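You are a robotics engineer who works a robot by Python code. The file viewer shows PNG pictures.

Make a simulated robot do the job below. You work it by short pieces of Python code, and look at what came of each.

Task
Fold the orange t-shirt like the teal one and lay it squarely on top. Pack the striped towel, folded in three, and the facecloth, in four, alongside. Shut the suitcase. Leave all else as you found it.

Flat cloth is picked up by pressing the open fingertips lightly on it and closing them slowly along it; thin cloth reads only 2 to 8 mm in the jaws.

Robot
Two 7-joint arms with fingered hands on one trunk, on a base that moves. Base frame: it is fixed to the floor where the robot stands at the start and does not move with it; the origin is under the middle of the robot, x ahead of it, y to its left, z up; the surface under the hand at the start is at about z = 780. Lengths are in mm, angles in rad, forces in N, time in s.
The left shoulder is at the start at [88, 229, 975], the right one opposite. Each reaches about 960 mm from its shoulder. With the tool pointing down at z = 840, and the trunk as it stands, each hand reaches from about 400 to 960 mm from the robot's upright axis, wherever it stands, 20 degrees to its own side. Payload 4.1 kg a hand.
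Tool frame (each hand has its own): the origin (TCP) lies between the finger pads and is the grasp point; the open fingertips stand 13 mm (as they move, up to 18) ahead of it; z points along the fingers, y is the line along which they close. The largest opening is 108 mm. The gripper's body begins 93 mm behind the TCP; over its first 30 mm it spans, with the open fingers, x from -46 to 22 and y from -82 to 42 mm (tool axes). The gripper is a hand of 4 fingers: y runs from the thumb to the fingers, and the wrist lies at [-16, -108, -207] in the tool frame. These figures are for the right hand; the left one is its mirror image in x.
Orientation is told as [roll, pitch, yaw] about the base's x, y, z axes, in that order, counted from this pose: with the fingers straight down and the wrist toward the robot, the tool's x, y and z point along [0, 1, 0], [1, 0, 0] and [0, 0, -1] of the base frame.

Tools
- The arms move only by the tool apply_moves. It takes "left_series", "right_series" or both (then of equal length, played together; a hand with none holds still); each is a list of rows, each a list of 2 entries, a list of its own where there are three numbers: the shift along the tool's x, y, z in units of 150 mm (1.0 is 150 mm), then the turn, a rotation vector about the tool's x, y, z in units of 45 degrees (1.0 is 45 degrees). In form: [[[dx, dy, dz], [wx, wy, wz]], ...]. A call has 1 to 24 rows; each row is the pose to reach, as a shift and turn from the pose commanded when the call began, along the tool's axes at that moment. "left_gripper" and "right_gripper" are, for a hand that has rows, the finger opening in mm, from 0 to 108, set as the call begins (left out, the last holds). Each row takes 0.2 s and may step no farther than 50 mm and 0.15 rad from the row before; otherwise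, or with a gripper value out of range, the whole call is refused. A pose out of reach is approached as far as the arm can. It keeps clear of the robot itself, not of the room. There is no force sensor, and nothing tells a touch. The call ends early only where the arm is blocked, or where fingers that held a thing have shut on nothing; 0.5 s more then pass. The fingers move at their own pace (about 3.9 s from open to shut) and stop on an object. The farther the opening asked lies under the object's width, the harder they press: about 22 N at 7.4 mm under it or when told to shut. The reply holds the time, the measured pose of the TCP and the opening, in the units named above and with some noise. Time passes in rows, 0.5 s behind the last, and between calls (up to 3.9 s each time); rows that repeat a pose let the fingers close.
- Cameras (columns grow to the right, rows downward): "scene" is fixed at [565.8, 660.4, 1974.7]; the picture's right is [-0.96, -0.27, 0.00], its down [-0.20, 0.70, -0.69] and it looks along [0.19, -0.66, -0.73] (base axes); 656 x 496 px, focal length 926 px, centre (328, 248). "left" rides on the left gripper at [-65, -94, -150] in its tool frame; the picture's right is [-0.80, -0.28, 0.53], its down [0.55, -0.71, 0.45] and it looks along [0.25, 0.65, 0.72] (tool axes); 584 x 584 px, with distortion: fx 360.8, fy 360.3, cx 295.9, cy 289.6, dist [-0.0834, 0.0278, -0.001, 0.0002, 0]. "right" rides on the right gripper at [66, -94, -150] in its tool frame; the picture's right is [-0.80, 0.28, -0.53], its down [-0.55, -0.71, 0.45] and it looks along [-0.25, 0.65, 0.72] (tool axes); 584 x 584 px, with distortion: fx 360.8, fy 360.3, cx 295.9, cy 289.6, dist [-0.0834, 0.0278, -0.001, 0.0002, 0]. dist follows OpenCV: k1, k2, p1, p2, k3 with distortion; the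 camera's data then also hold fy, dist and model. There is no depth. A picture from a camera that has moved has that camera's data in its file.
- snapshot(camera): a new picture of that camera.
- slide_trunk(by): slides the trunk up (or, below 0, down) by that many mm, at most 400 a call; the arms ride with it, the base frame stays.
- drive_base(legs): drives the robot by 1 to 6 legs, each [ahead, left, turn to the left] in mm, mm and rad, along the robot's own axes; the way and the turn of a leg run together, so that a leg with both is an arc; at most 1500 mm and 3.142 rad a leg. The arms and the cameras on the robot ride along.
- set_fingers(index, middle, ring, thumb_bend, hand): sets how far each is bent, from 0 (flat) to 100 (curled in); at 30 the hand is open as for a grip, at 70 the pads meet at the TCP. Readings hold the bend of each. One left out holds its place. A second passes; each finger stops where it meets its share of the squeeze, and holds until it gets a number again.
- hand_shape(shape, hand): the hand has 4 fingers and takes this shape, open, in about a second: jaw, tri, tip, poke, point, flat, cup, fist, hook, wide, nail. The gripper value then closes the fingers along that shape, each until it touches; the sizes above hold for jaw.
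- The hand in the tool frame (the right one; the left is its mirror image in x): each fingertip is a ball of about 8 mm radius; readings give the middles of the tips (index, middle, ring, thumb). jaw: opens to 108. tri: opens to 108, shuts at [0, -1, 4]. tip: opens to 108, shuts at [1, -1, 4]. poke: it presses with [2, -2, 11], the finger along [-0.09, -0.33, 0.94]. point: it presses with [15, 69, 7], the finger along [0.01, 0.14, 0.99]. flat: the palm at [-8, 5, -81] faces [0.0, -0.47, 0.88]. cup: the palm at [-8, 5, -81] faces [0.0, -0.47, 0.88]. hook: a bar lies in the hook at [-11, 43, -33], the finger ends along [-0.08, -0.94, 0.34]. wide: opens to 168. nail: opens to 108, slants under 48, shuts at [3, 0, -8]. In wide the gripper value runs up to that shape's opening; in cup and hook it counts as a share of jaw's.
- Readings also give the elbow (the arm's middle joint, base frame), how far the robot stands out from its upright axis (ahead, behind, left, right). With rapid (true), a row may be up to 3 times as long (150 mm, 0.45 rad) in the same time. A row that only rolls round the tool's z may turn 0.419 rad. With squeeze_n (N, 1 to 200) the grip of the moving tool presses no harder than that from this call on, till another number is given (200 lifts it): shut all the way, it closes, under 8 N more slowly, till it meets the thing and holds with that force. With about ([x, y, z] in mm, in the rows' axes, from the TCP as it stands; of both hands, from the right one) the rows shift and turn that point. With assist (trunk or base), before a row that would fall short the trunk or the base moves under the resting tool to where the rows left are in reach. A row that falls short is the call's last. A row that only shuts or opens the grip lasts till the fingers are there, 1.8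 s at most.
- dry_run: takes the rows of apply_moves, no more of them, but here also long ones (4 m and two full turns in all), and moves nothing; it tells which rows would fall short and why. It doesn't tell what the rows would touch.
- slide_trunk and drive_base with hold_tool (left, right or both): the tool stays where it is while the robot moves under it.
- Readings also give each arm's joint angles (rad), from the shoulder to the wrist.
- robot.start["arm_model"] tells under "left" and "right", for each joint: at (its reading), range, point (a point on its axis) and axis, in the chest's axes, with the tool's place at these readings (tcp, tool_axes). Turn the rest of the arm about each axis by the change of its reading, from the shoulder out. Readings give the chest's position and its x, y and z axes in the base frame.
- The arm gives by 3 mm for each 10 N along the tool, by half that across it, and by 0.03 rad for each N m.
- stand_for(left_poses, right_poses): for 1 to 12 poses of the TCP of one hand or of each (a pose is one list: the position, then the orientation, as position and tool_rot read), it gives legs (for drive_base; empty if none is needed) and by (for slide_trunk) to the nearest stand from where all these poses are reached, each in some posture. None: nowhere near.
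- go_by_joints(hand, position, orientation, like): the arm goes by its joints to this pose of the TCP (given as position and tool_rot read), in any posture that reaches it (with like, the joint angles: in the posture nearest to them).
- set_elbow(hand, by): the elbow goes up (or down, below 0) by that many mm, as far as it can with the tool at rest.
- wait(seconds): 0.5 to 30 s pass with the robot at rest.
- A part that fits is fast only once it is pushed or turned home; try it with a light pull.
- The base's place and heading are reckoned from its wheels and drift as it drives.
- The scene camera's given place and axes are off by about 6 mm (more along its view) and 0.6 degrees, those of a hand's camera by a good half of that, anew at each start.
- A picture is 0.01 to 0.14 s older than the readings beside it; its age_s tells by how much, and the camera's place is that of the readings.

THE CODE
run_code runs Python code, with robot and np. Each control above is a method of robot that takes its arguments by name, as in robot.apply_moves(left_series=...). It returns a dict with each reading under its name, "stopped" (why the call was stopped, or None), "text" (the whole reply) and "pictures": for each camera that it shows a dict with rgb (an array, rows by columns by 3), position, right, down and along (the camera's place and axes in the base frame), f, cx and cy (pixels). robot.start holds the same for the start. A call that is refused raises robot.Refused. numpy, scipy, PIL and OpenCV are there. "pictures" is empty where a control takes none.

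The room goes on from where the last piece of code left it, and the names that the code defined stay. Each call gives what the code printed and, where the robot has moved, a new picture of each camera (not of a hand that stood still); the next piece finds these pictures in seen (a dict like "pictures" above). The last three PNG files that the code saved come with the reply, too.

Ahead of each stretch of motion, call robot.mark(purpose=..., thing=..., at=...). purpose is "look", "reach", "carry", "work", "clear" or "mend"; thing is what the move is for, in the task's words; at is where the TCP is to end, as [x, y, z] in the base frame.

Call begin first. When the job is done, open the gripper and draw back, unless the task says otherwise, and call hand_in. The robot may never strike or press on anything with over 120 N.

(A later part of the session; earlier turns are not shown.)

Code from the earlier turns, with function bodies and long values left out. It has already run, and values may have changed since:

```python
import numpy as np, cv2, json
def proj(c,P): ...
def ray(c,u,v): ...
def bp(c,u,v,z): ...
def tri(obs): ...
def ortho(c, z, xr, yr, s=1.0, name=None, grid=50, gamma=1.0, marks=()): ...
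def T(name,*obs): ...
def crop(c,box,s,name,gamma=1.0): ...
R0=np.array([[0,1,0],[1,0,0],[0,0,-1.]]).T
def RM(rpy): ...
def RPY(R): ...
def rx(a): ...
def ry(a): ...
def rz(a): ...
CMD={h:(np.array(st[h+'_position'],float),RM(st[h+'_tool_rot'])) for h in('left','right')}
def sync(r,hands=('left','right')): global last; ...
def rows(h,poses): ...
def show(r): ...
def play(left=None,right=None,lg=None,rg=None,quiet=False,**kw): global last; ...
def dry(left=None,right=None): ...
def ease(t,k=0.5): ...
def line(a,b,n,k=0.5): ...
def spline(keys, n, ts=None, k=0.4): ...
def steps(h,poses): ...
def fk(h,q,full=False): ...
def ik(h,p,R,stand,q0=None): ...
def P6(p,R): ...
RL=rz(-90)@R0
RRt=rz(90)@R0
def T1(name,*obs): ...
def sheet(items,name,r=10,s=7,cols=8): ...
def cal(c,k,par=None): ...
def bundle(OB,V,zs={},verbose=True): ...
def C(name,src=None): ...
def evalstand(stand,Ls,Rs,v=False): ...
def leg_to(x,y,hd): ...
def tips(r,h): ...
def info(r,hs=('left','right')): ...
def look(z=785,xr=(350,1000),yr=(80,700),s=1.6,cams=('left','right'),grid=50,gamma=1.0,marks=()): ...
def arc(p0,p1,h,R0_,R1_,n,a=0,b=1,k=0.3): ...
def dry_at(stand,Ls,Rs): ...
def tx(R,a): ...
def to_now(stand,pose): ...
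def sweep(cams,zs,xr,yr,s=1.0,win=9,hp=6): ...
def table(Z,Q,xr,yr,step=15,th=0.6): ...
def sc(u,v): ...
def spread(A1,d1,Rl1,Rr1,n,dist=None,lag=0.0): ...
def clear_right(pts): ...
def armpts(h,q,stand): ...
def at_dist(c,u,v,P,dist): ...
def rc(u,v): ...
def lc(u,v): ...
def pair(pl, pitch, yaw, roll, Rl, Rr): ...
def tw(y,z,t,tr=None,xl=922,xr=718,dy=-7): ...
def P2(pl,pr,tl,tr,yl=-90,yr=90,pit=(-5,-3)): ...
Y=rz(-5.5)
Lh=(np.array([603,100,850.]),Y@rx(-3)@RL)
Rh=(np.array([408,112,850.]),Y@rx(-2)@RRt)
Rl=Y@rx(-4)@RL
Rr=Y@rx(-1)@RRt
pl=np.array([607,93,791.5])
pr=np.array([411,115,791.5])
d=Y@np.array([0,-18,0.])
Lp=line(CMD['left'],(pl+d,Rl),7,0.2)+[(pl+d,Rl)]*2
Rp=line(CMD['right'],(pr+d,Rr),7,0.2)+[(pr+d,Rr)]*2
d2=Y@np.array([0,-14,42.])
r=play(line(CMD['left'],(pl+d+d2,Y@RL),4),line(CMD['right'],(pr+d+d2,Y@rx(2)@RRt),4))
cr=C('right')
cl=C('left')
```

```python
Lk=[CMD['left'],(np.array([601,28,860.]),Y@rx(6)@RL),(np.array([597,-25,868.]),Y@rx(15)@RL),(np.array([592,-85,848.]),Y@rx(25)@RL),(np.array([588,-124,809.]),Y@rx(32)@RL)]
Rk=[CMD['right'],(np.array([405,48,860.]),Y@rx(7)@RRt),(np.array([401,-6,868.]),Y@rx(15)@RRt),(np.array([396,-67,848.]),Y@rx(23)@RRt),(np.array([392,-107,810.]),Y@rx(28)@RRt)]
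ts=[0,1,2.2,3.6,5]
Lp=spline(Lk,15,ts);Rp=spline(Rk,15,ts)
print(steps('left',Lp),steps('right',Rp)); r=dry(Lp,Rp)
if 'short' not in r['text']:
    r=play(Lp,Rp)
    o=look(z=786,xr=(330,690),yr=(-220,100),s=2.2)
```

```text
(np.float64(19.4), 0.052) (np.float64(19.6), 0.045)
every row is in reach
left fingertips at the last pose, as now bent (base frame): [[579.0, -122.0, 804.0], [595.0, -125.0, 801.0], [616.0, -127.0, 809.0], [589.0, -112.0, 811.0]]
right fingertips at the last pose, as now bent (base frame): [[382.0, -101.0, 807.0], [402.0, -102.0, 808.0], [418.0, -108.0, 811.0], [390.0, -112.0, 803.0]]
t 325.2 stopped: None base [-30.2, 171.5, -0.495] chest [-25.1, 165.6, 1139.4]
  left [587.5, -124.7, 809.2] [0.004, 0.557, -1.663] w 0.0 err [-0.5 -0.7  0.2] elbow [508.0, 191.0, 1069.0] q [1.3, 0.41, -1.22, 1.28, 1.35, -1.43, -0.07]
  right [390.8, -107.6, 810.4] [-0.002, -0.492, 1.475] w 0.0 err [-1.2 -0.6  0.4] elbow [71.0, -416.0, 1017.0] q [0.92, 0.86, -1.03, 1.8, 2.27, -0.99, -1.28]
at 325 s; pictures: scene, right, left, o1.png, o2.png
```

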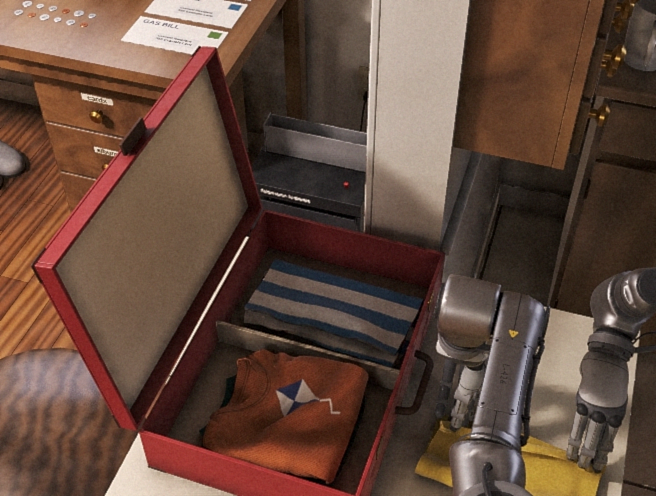

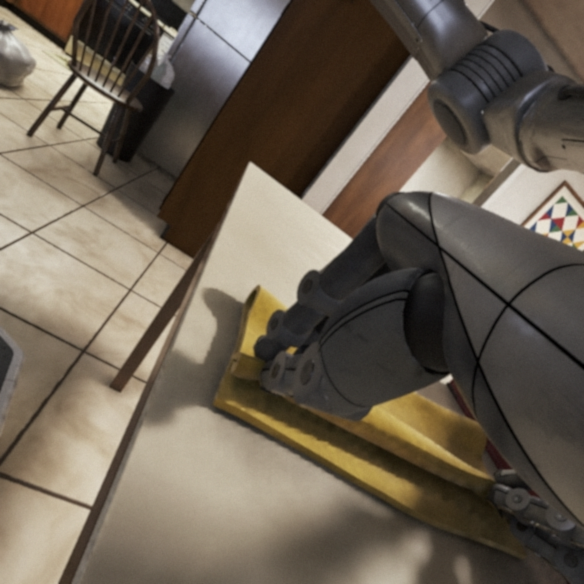

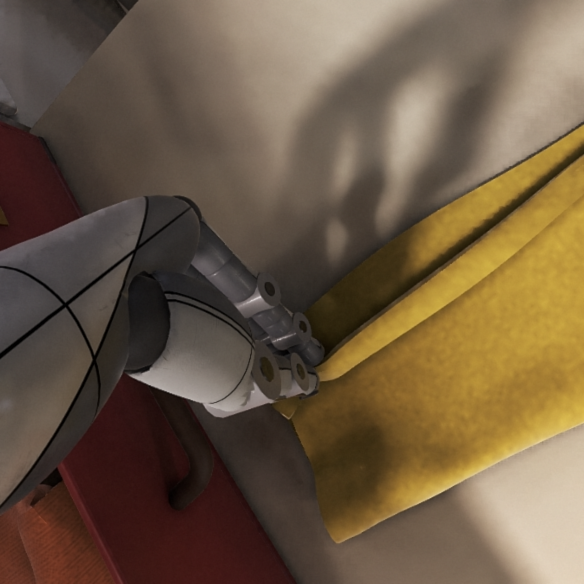

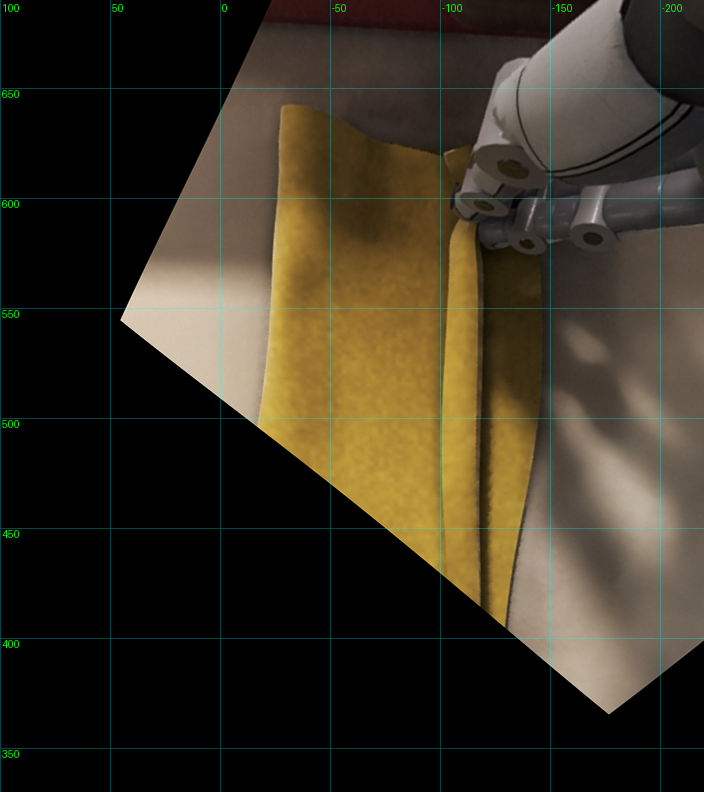

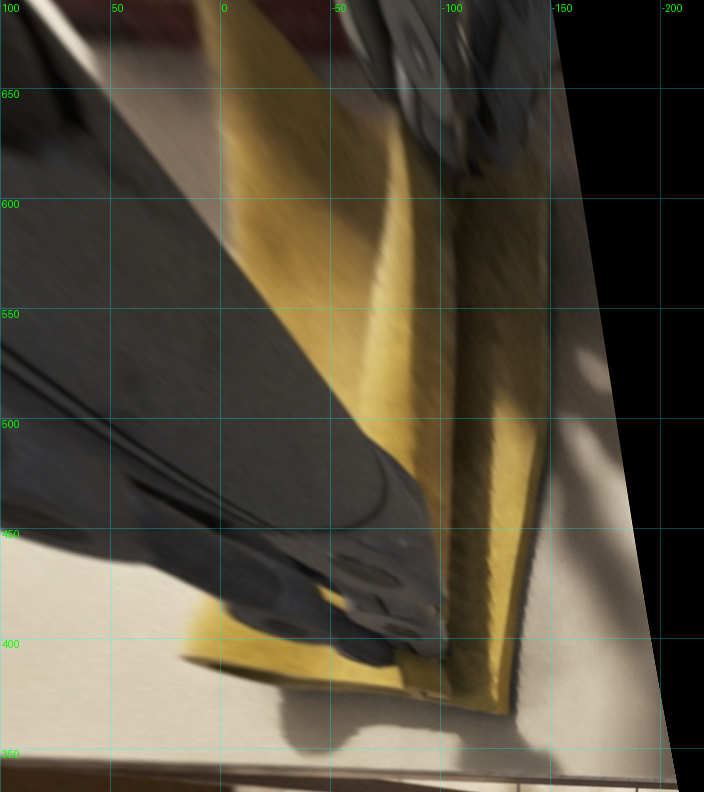

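```python
robot.mark(purpose='clear',thing='facecloth',at=[392,-125,855])
a,b=CMD['left'],CMD['right']
Lk=[a,(a[0]+[0,-8,8],a[1]),(a[0]+[0,-22,45],Y@rx(28)@RL),(np.array([580,-80,925.]),Y@rx(16)@RL),(np.array([570,60,945.]),Y@rx(6)@RL),(np.array([565,130,935.]),Y@rx(4)@RL)]
Rk=[b,(b[0]+[0,-8,8],b[1]),(b[0]+[0,-22,45],Y@rx(24)@RRt),(np.array([392,-115,885.]),Y@rx(14)@rz(62)@R0),(np.array([384,-85,885.]),Y@rx(4)@rz(22)@R0),(np.array([378,-70,868.]),Y@R0)]
ts=[0,0.8,2.2,5.2,9,11.5]
Lp=[a]*2+spline(Lk,20,ts,0.3);Rp=[b]*2+spline(Rk,20,ts,0.3)
print(steps('left',Lp),steps('right',Rp)); r=dry(Lp,Rp)
if 'short' not in r['text']:
    r=play(Lp,Rp,lg=30,rg=36)
    o=look(z=788,xr=(330,690),yr=(-220,100),s=2.2)
```

```text
(np.float64(26.8), 0.046) (np.float64(17.6), 0.127)
every row is in reach
left fingertips at the last pose, as now bent (base frame): [[555.0, 130.0, 931.0], [570.0, 125.0, 928.0], [592.0, 127.0, 935.0], [565.0, 141.0, 931.0]]
right fingertips at the last pose, as now bent (base frame): [[381.0, -60.0, 863.0], [380.0, -80.0, 863.0], [376.0, -98.0, 868.0], [369.0, -68.0, 864.0]]
t 330.7 stopped: None base [-30.2, 171.5, -0.495] chest [-25.2, 168.1, 1138.8]
  left [564.8, 130.0, 934.9] [0.003, 0.072, -1.669] w 31.3 err [-0.2  0.  -0.1] elbow [479.0, 547.0, 1116.0] q [0.85, 1.31, -0.71, 2.21, 1.62, -1.13, -0.14]
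  right [377.0, -69.7, 868.4] [0.004, 0.002, -0.098] w 36.5 err [-1.   0.3  0.4] elbow [139.0, -391.0, 1046.0] q [1.12, 0.75, -1.4, 2.47, 0.53, -1.55, 1.54]
at 331 s; pictures: scene, right, left, o1.png, o2.png
```

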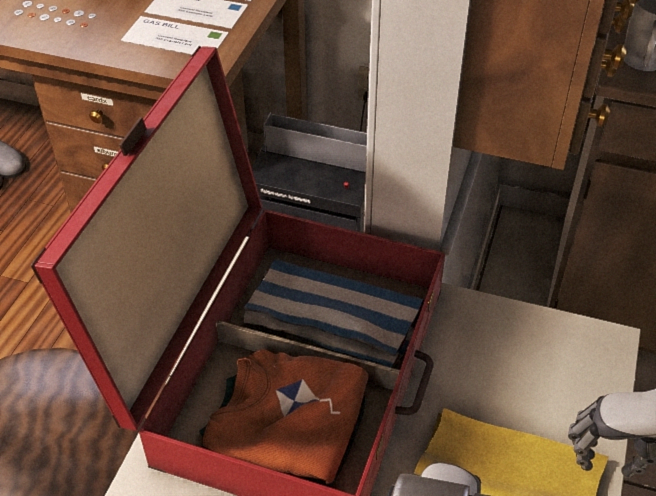

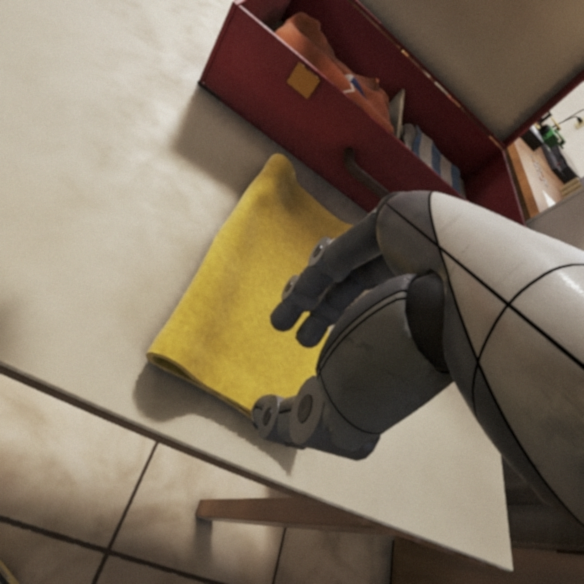

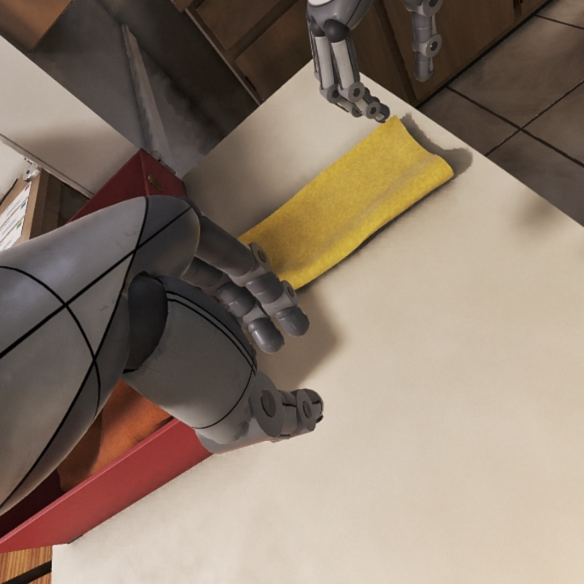

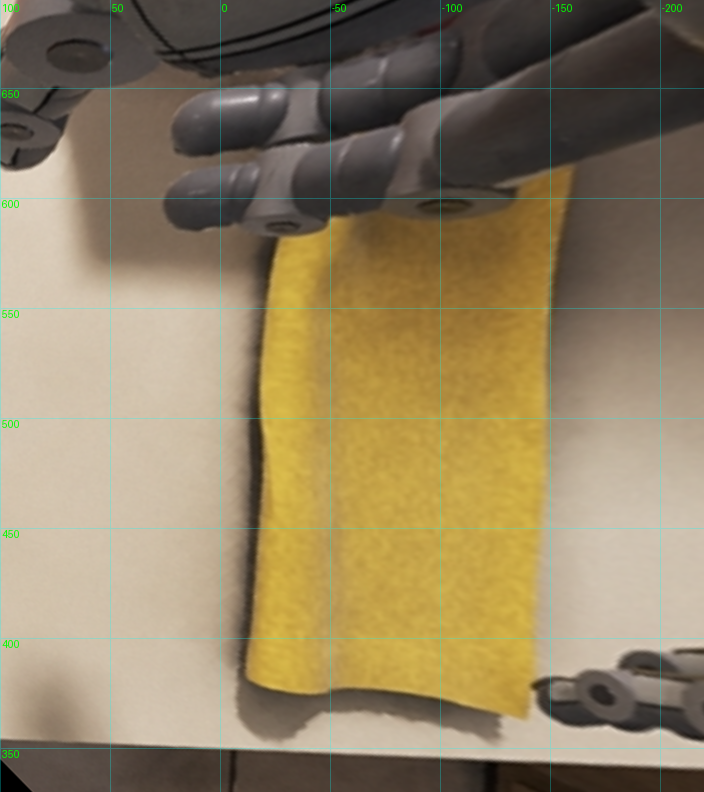

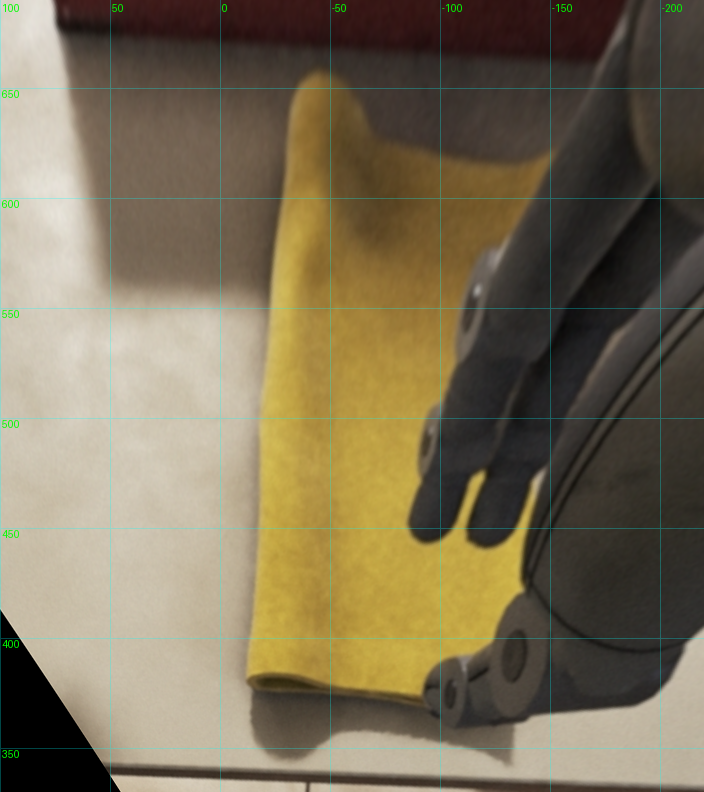

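```python
robot.mark(purpose='reach',thing='facecloth',at=[383,-71,792])
Rr=Y@ry(-4)@R0; pr=np.array([383,-71,791.5])
Rp=spline([CMD['right'],(pr+[0,0,25],Rr),(pr,Rr)],7)
d=Y@np.array([18,0,0.]); d2=Y@np.array([22,0,42.])
r=dry(None,Rp+[(pr+d,Rr),(pr+d+d2,Y@R0)])
if 'short' not in r['text']:
    r=play(None,Rp); info(r,['right'])
    r=play(None,line(CMD['right'],(pr+d,Rr),7,0.2)+[(pr+d,Rr)]*2,rg=0,squeeze_n=22); info(r,['right'])
    robot.mark(purpose='work',thing='facecloth',at=[594,-89,814])
    r=play(None,line(CMD['right'],(pr+d+d2,Y@R0),4))
    p=robot.snapshot(camera='left')['pictures']['left']; crop(p,(260,20,500,260),3.5,'c1.png',0.9)
```

```text
every row is in reach
right fingertips at the last pose, as now bent (base frame): [[449.0, -68.0, 830.0], [447.0, -87.0, 830.0], [445.0, -105.0, 834.0], [395.0, -74.0, 831.0]]
t 332.5 stopped: None base [-30.2, 171.5, -0.495] chest [-26.2, 168.3, 1139.5]
  left [564.4, 130.6, 935.5] [0.003, 0.072, -1.669] w 31.3 err [-0.6  0.6  0.5] elbow [479.0, 548.0, 1116.0] q [0.85, 1.31, -0.71, 2.21, 1.62, -1.13, -0.14]
  right [382.4, -70.6, 795.3] [0.004, -0.075, -0.096] w 36.8 err [-0.6  0.4  3.8] elbow [112.0, -383.0, 990.0] q [0.96, 0.72, -1.53, 2.35, 0.21, -1.44, 1.52]
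right tips [[407.5, -65.2, 792.8], [407.1, -83.4, 792.5], [406.0, -100.8, 797.7], [357.0, -70.0, 790.3]] bend [57.0, 57.0, 57.0, 56.0]
t 334.7 stopped: None base [-30.2, 171.5, -0.495] chest [-25.8, 168.3, 1139.3]
  left [564.8, 130.6, 935.0] [0.003, 0.072, -1.669] w 31.3 err [-0.2  0.6  0. ] elbow [479.0, 547.1, 1116.0] q [0.85, 1.31, -0.71, 2.21, 1.62, -1.13, -0.14]
  right [401.8, -72.3, 796.6] [0.004, -0.075, -0.096] w 0.6 err [0.9 0.4 5.1] elbow [121.0, -380.0, 994.0] q [0.98, 0.7, -1.51, 2.31, 0.25, -1.42, 1.51]
right tips [[405.7, -64.1, 791.6], [405.1, -81.9, 793.8], [400.1, -100.4, 795.7], [389.6, -71.2, 792.6]] bend [70.0, 71.0, 71.0, 66.0]
t 336.0 stopped: None base [-30.2, 171.5, -0.495] chest [-25.1, 168.0, 1140.2]
  left [564.9, 130.4, 935.0] [0.002, 0.072, -1.669] w 31.3 err [-0.1  0.4  0. ] elbow [479.0, 548.0, 1117.0] q [0.84, 1.31, -0.71, 2.21, 1.62, -1.12, -0.14]
  right [421.6, -74.6, 834.0] [0.002, 0.0, -0.094] w 0.0 err [-1.2  0.2  0.5] elbow [147.0, -380.0, 1033.0] q [1.1, 0.7, -1.43, 2.3, 0.49, -1.43, 1.48]
at 336 s; pictures: scene, right, c1.png
```

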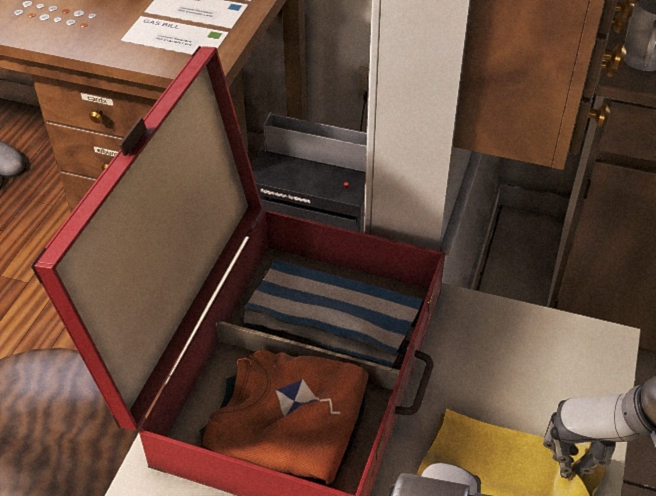

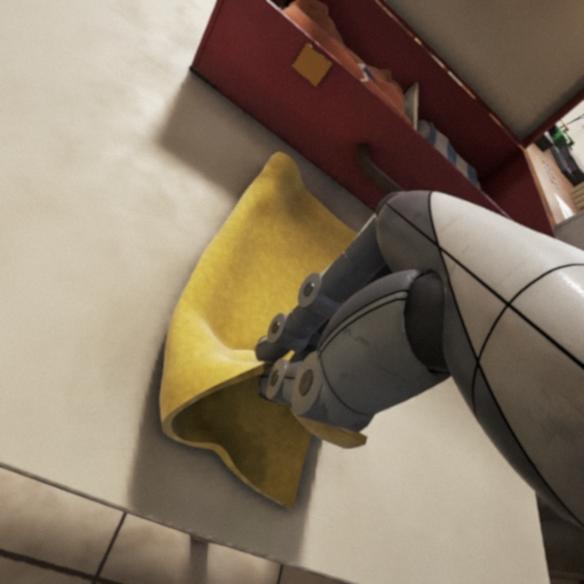

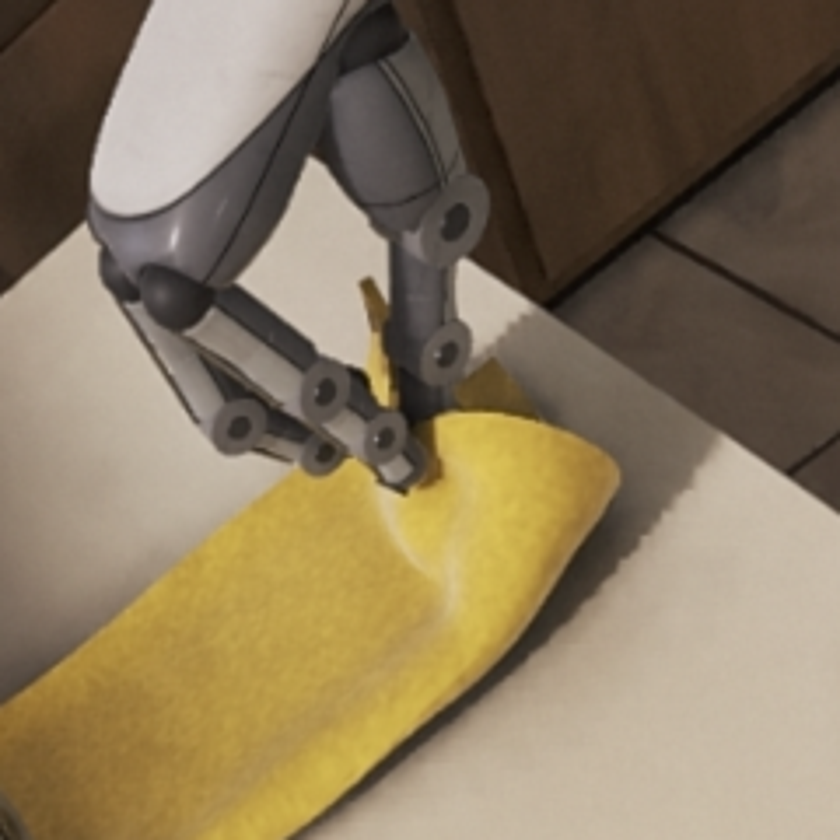

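```python
robot.mark(purpose='mend',thing='facecloth',at=[385,-71,812])
Rr9=Y@ry(-9)@R0
Rp=spline([CMD['right'],(np.array([408,-73,812.]),Y@ry(-4)@R0),(np.array([403,-72,803.]),Y@ry(-6)@R0)],5)
Rp2=spline([Rp[-1],(np.array([392,-71.5,806.]),Y@ry(-8)@R0),(np.array([384,-71,818.]),Rr9)],8)
r=dry(None,Rp+Rp2)
if 'short' not in r['text']:
    r=play(None,Rp,quiet=True); r=play(None,Rp2,rg=38); info(r,['right'])
    o=look(z=786,xr=(330,690),yr=(-220,100),s=2.2)
    crop(o['right'],(100,280,400,520),3.2,'c1.png',0.8)
```

```text
every row is in reach
right fingertips at the last pose, as now bent (base frame): [[388.0, -62.0, 814.0], [386.0, -81.0, 815.0], [382.0, -99.0, 818.0], [372.0, -70.0, 814.0]]
t 339.7 stopped: None base [-30.2, 171.5, -0.495] chest [-25.4, 168.0, 1139.5]
  left [564.9, 130.4, 935.0] [0.003, 0.072, -1.669] w 31.3 err [-0.1  0.4  0. ] elbow [479.0, 548.0, 1116.0] q [0.85, 1.31, -0.71, 2.21, 1.62, -1.13, -0.14]
  right [383.8, -70.9, 818.7] [0.0, -0.157, -0.096] w 38.6 err [-0.2  0.1  0.7] elbow [111.0, -385.0, 993.0] q [0.97, 0.73, -1.53, 2.4, 0.13, -1.48, 1.54]
right tips [[411.4, -64.7, 818.6], [409.8, -83.5, 819.0], [407.3, -101.4, 823.4], [357.7, -70.0, 810.9]] bend [56.0, 56.0, 56.0, 55.0]
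at 340 s; pictures: scene, right, o1.png, o2.png, c1.png
```

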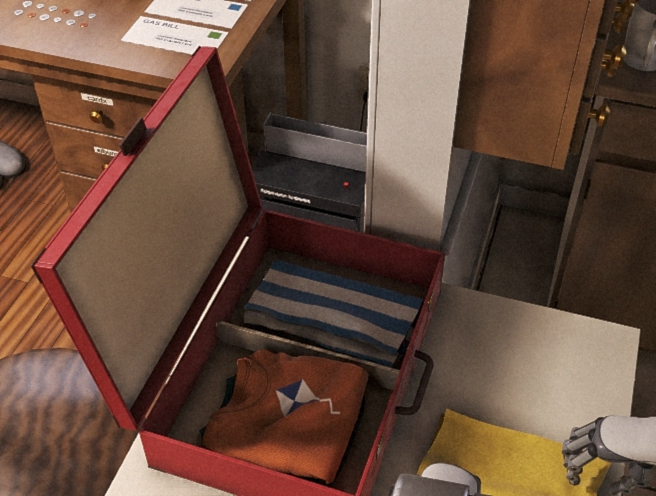

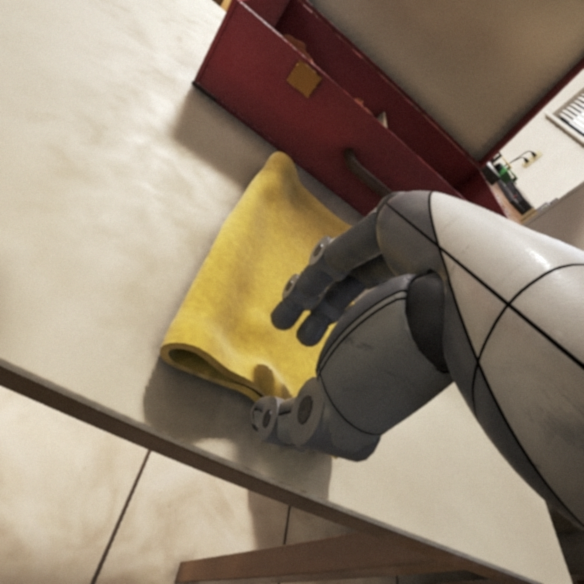

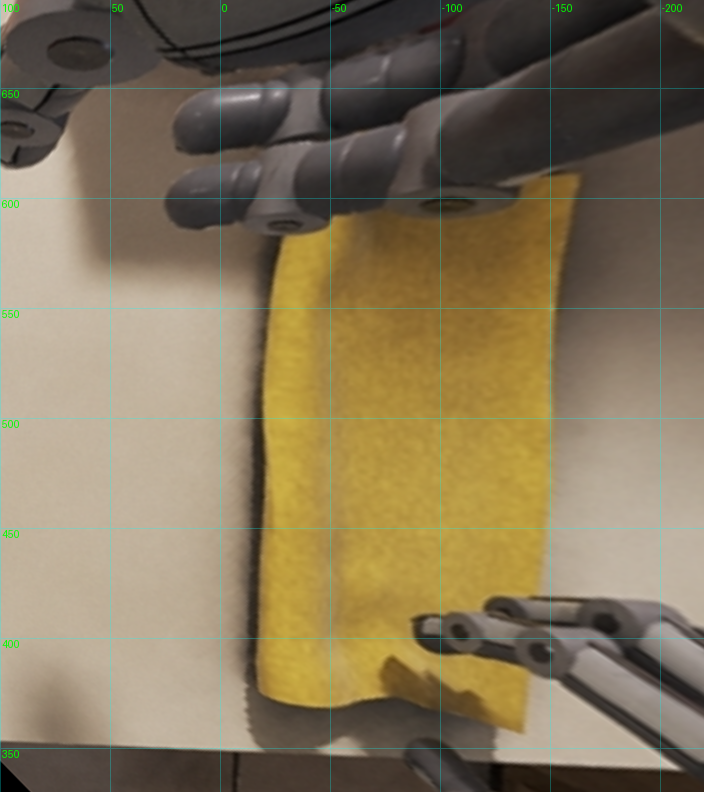

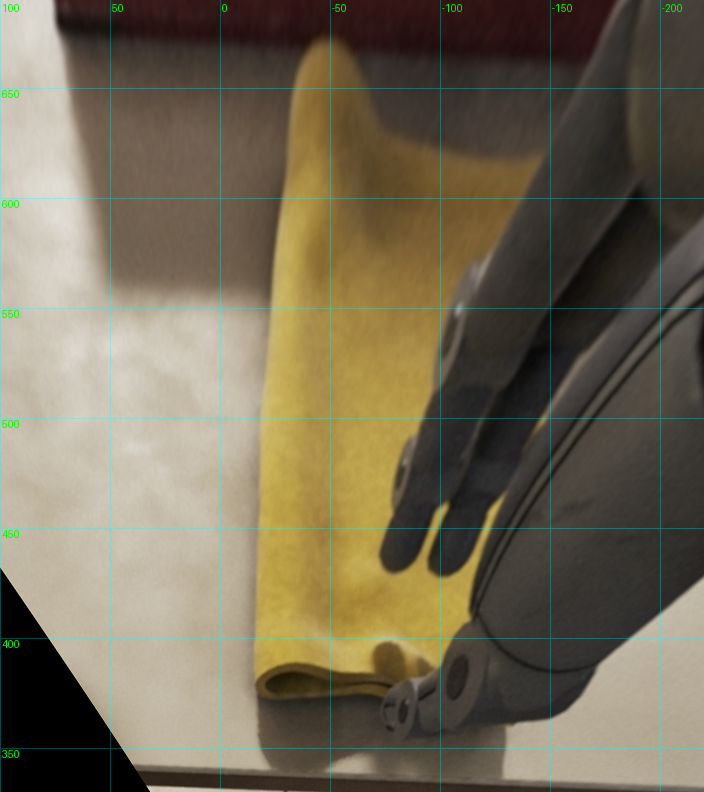

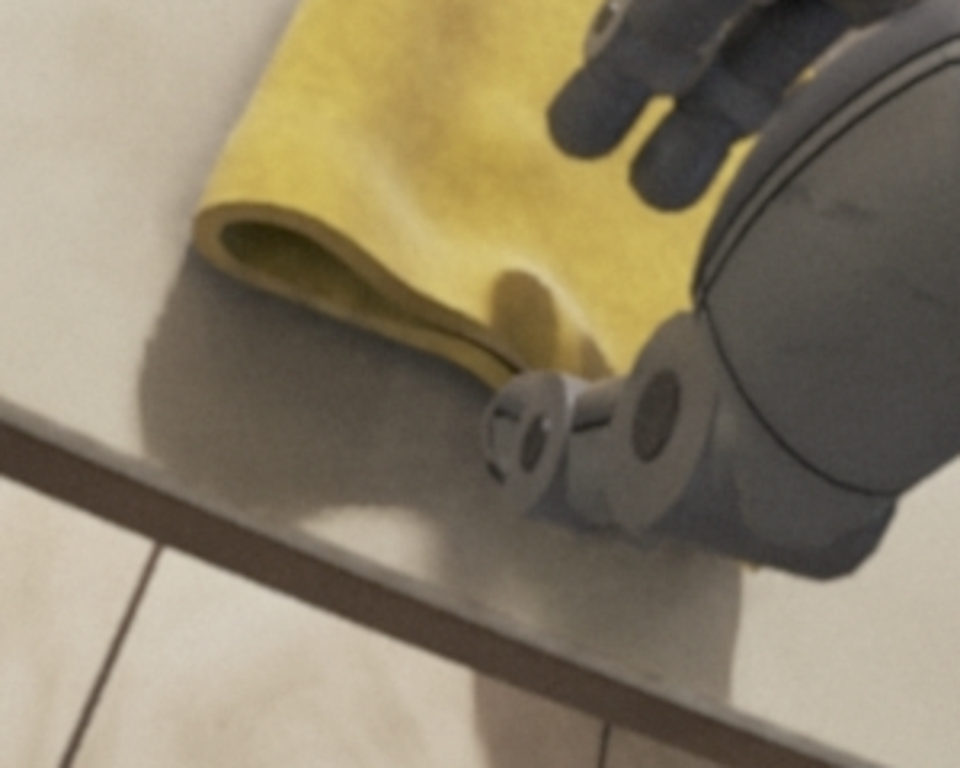

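```python
robot.mark(purpose='mend',thing='facecloth',at=[384,-70,791])
Rr=Y@ry(-8)@R0; pr=np.array([384,-70,791.])
r=play(None,line(CMD['right'],(pr,Rr),4)); info(r,['right'])
d=Y@np.array([19,0,0.]); d2=Y@np.array([20,0,40.]); Rr2=Y@ry(-10)@R0
r=play(None,line(CMD['right'],(pr+d,Rr2),8,0.2)+[(pr+d,Rr2)]*2,rg=0,squeeze_n=22); info(r,['right'])
robot.mark(purpose='work',thing='facecloth',at=[594,-89,814])
r=play(None,line(CMD['right'],(pr+d+d2,Y@ry(-4)@R0),4))
p=robot.snapshot(camera='left')['pictures']['left']; crop(p,(260,20,500,260),3.5,'c1.png',0.9)
```

```text
t 340.9 stopped: None base [-30.3, 171.4, -0.495] chest [-26.6, 168.0, 1139.7]
  left [564.3, 130.1, 935.0] [0.003, 0.073, -1.668] w 31.3 err [-0.7  0.1  0. ] elbow [479.0, 547.0, 1116.0] q [0.84, 1.31, -0.71, 2.21, 1.62, -1.13, -0.14]
  right [382.6, -70.2, 796.5] [0.002, -0.138, -0.094] w 39.4 err [-1.4 -0.2  5.5] elbow [105.0, -382.0, 980.0] q [0.93, 0.72, -1.54, 2.36, 0.11, -1.44, 1.53]
right tips [[410.1, -63.9, 795.9], [408.6, -82.8, 796.3], [406.2, -100.7, 800.6], [356.4, -69.1, 790.4]] bend [56.0, 56.0, 56.0, 55.0]
t 343.4 stopped: None base [-30.2, 171.5, -0.495] chest [-26.6, 168.6, 1140.0]
  left [564.5, 130.7, 935.4] [0.003, 0.072, -1.668] w 31.3 err [-0.5  0.7  0.4] elbow [479.0, 547.0, 1116.0] q [0.85, 1.31, -0.71, 2.21, 1.62, -1.13, -0.14]
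  right [401.9, -70.4, 797.1] [0.004, -0.175, -0.098] w 0.0 err [-1.   1.4  6.1] elbow [111.0, -379.0, 981.0] q [0.94, 0.7, -1.54, 2.31, 0.09, -1.41, 1.54]
right tips [[403.8, -59.9, 793.3], [405.1, -81.2, 792.3], [398.9, -98.6, 796.7], [387.6, -69.4, 790.8]] bend [71.0, 71.0, 72.0, 67.0]
t 344.7 stopped: None base [-30.2, 171.5, -0.495] chest [-25.0, 168.1, 1139.0]
  left [565.0, 130.5, 935.2] [0.003, 0.072, -1.668] w 31.3 err [0.  0.5 0.2] elbow [479.0, 548.0, 1116.0] q [0.85, 1.31, -0.71, 2.21, 1.63, -1.13, -0.14]
  right [421.8, -73.2, 832.1] [0.003, -0.07, -0.094] w 0.0 err [-1.   0.5  1.1] elbow [141.0, -381.0, 1023.0] q [1.07, 0.71, -1.46, 2.31, 0.37, -1.43, 1.5]
at 345 s; pictures: scene, right, c1.png
```

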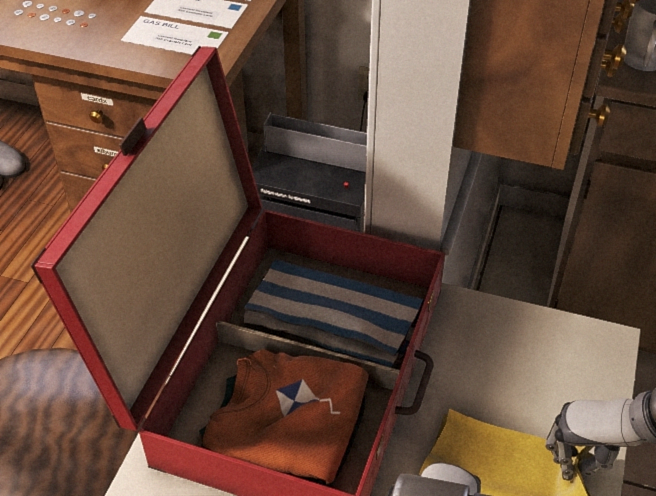

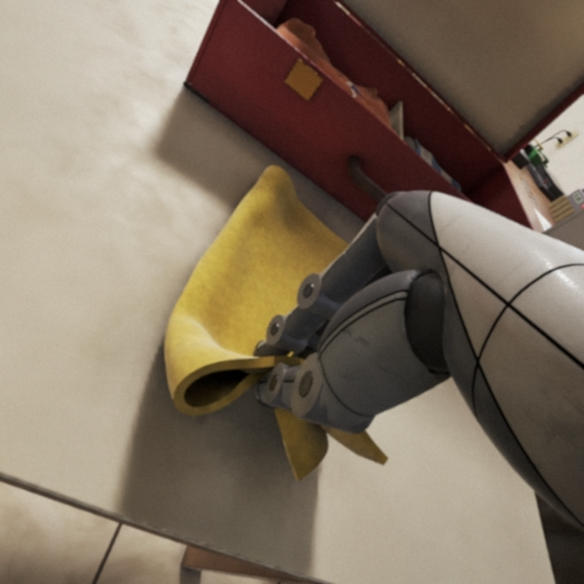

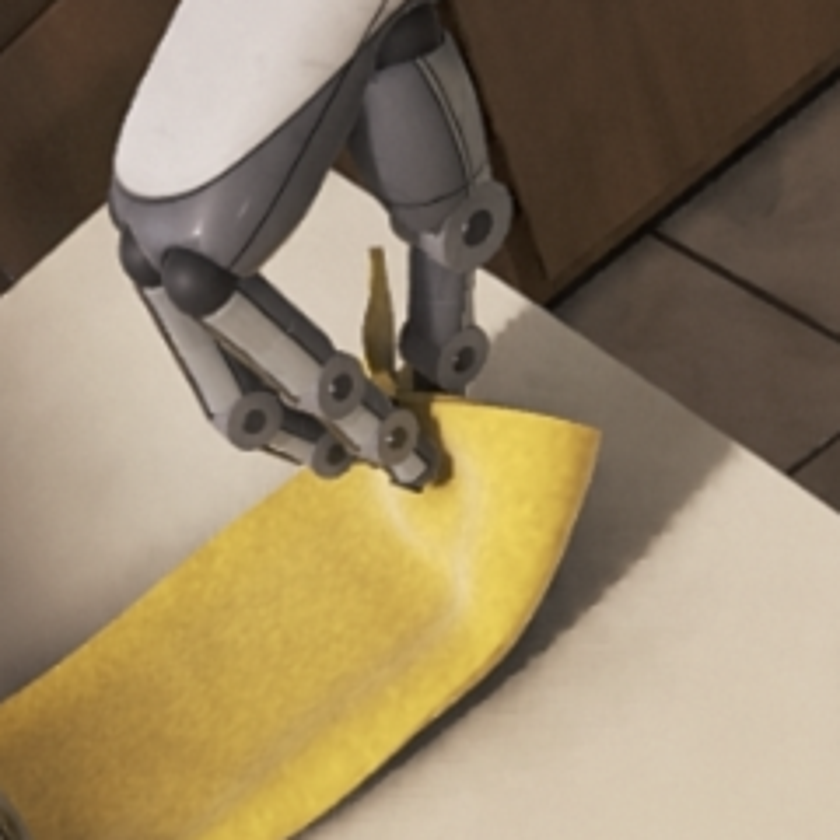

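```python
cr=C('right');cs=C('scene');cl=cal(p,'L')
print('FR',bp(cs,450,408,787).round(),'far edge',bp(cs,432,447,787).round(),bp(cr,300,200,788).round(),bp(cr,345,238,788).round())
ortho(cr,788,(330,690),(-220,100),2.2,'o1.png');ortho(cl,788,(330,690),(-220,100),2.2,'o2.png');ortho(cs,788,(330,690),(-220,100),2.2,'o3.png')
```

```text
FR [ 601. -153.  787.] far edge [614. -79. 787.] [622. -75. 788.] [ 611. -133.  788.]
at 345 s; pictures: o1.png, o2.png, o3.png
```

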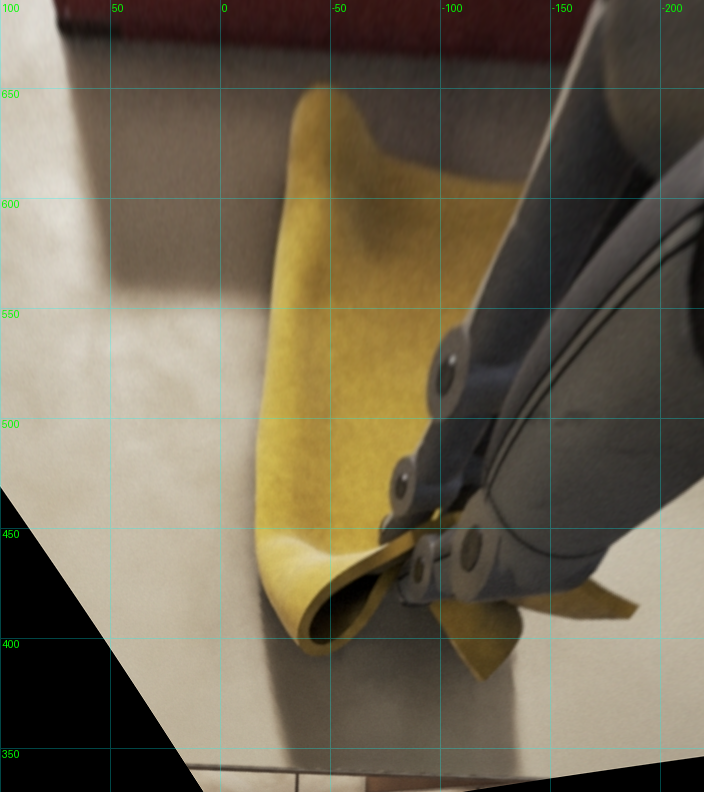

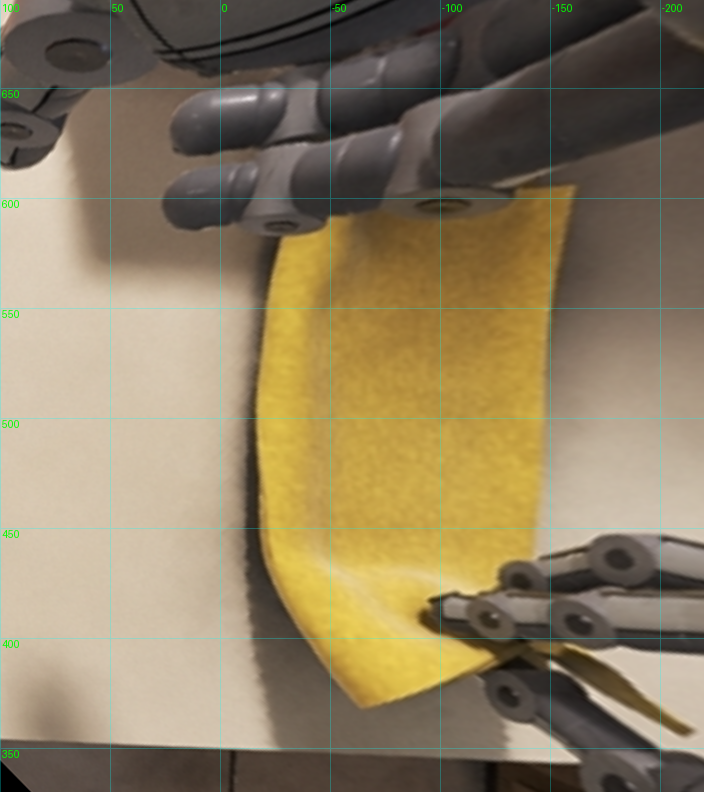

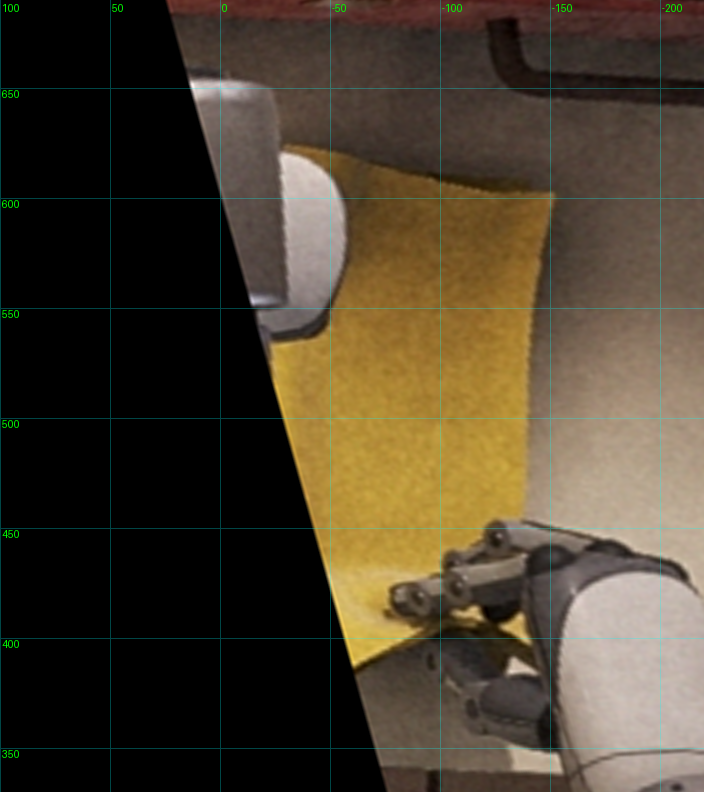

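```python
Rk=[CMD['right'],(np.array([452,-75,855.]),Y@ry(4)@R0),(np.array([500,-79,862.]),Y@ry(11)@R0),(np.array([553,-84,846.]),Y@ry(17)@R0),(np.array([588,-87,816.]),Y@ry(20)@R0)]
Rp=spline(Rk,14,[0,1,2.2,3.6,5])
print(steps('right',Rp)); r=dry(None,Rp)
if 'short' not in r['text']:
    r=play(None,Rp)
    o=look(z=790,xr=(400,700),yr=(-220,60),s=2.6,cams=('scene','left'))
```

```text
(np.float64(18.3), 0.047)
every row is in reach
right fingertips at the last pose, as now bent (base frame): [[587.0, -78.0, 813.0], [587.0, -97.0, 811.0], [585.0, -115.0, 817.0], [572.0, -85.0, 818.0]]
t 348.0 stopped: None base [-30.2, 171.5, -0.495] chest [-24.2, 168.3, 1139.1]
  left [565.0, 130.5, 935.0] [0.003, 0.072, -1.668] w 31.3 err [0.  0.5 0. ] elbow [479.0, 548.0, 1116.0] q [0.85, 1.31, -0.71, 2.21, 1.62, -1.13, -0.14]
  right [587.9, -87.1, 816.1] [0.0, 0.347, -0.096] w 0.0 err [-0.1 -0.1  0.1] elbow [259.0, -279.0, 1077.0] q [1.34, 0.38, -1.34, 1.45, 1.13, -1.28, 0.98]
at 348 s; pictures: scene, right, o1.png, o2.png
```

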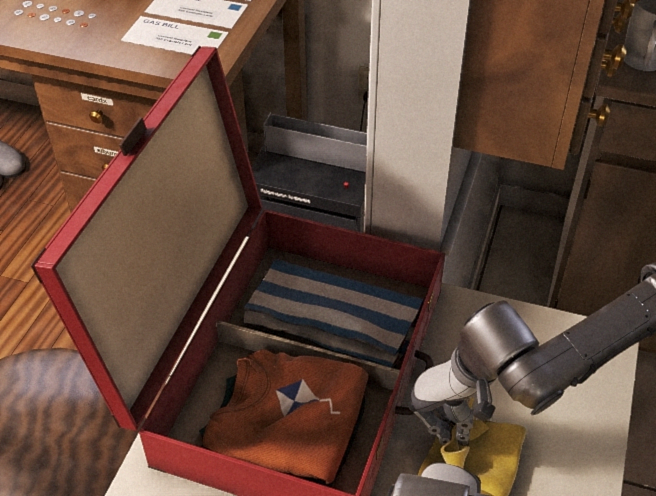

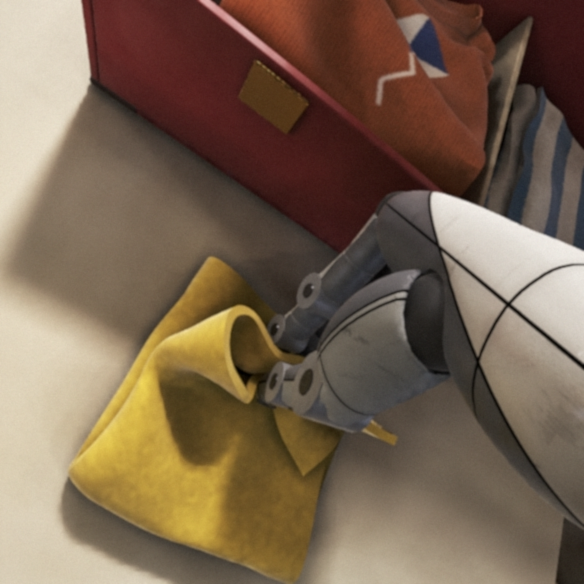

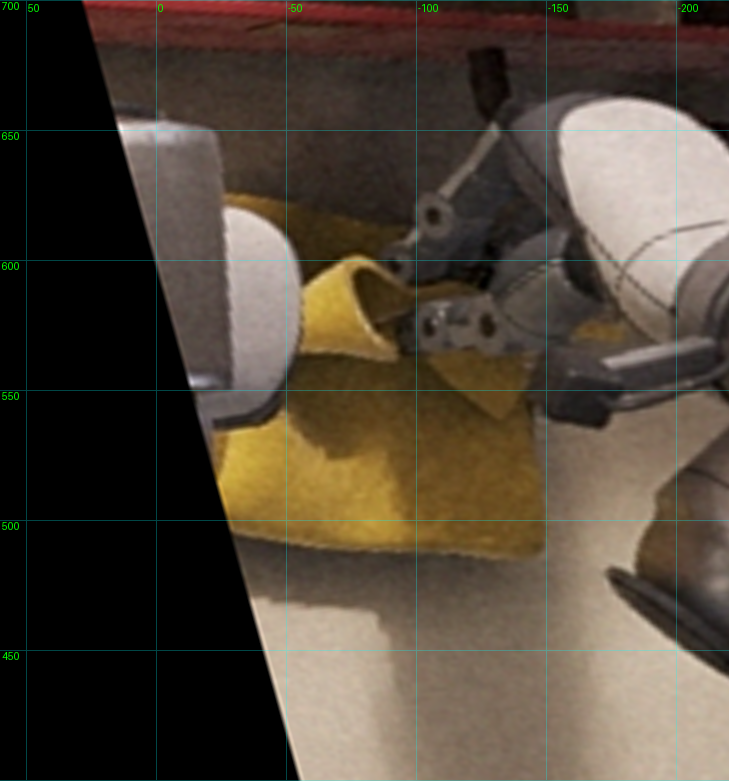

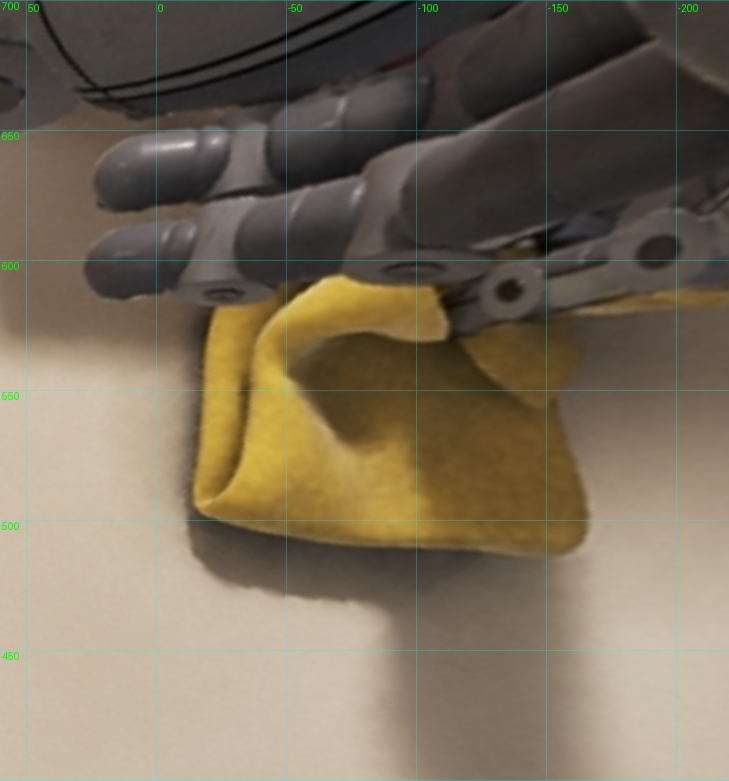

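```python
robot.mark(purpose='clear',thing='facecloth',at=[592,-87,865])
b=CMD['right']
Rk=[b,(b[0]+[4,0,8],Y@ry(18)@R0),(b[0]+[9,0,48],Y@ry(12)@R0),(np.array([560,-84,895.]),Y@ry(3)@R0),(np.array([497,-80,878.]),Y@ry(-7)@R0)]
Rp=[b]*3+spline(Rk,13,[0,1,2.8,4.4,6.4])
print(steps('right',Rp)); r=dry(None,Rp)
if 'short' not in r['text']:
    r=play(None,Rp,rg=30)
    o=look(z=795,xr=(400,700),yr=(-220,60),s=2.6,cams=('scene','left','right'))
```

```text
(np.float64(21.3), 0.059)
every row is in reach
right fingertips at the last pose, as now bent (base frame): [[498.0, -71.0, 875.0], [498.0, -90.0, 874.0], [494.0, -108.0, 879.0], [483.0, -79.0, 873.0]]
t 352.4 stopped: None base [-30.2, 171.5, -0.495] chest [-24.7, 168.2, 1139.8]
  left [565.2, 130.7, 934.8] [0.002, 0.072, -1.668] w 31.3 err [ 0.2  0.7 -0.2] elbow [478.0, 548.0, 1116.0] q [0.84, 1.31, -0.71, 2.21, 1.62, -1.12, -0.14]
  right [495.8, -79.3, 878.6] [0.0, -0.119, -0.096] w 31.3 err [-1.2  0.7  0.6] elbow [174.0, -368.1, 1057.0] q [1.18, 0.66, -1.37, 2.16, 0.49, -1.36, 1.43]
at 352 s; pictures: scene, right, o1.png, o2.png, o3.png
```

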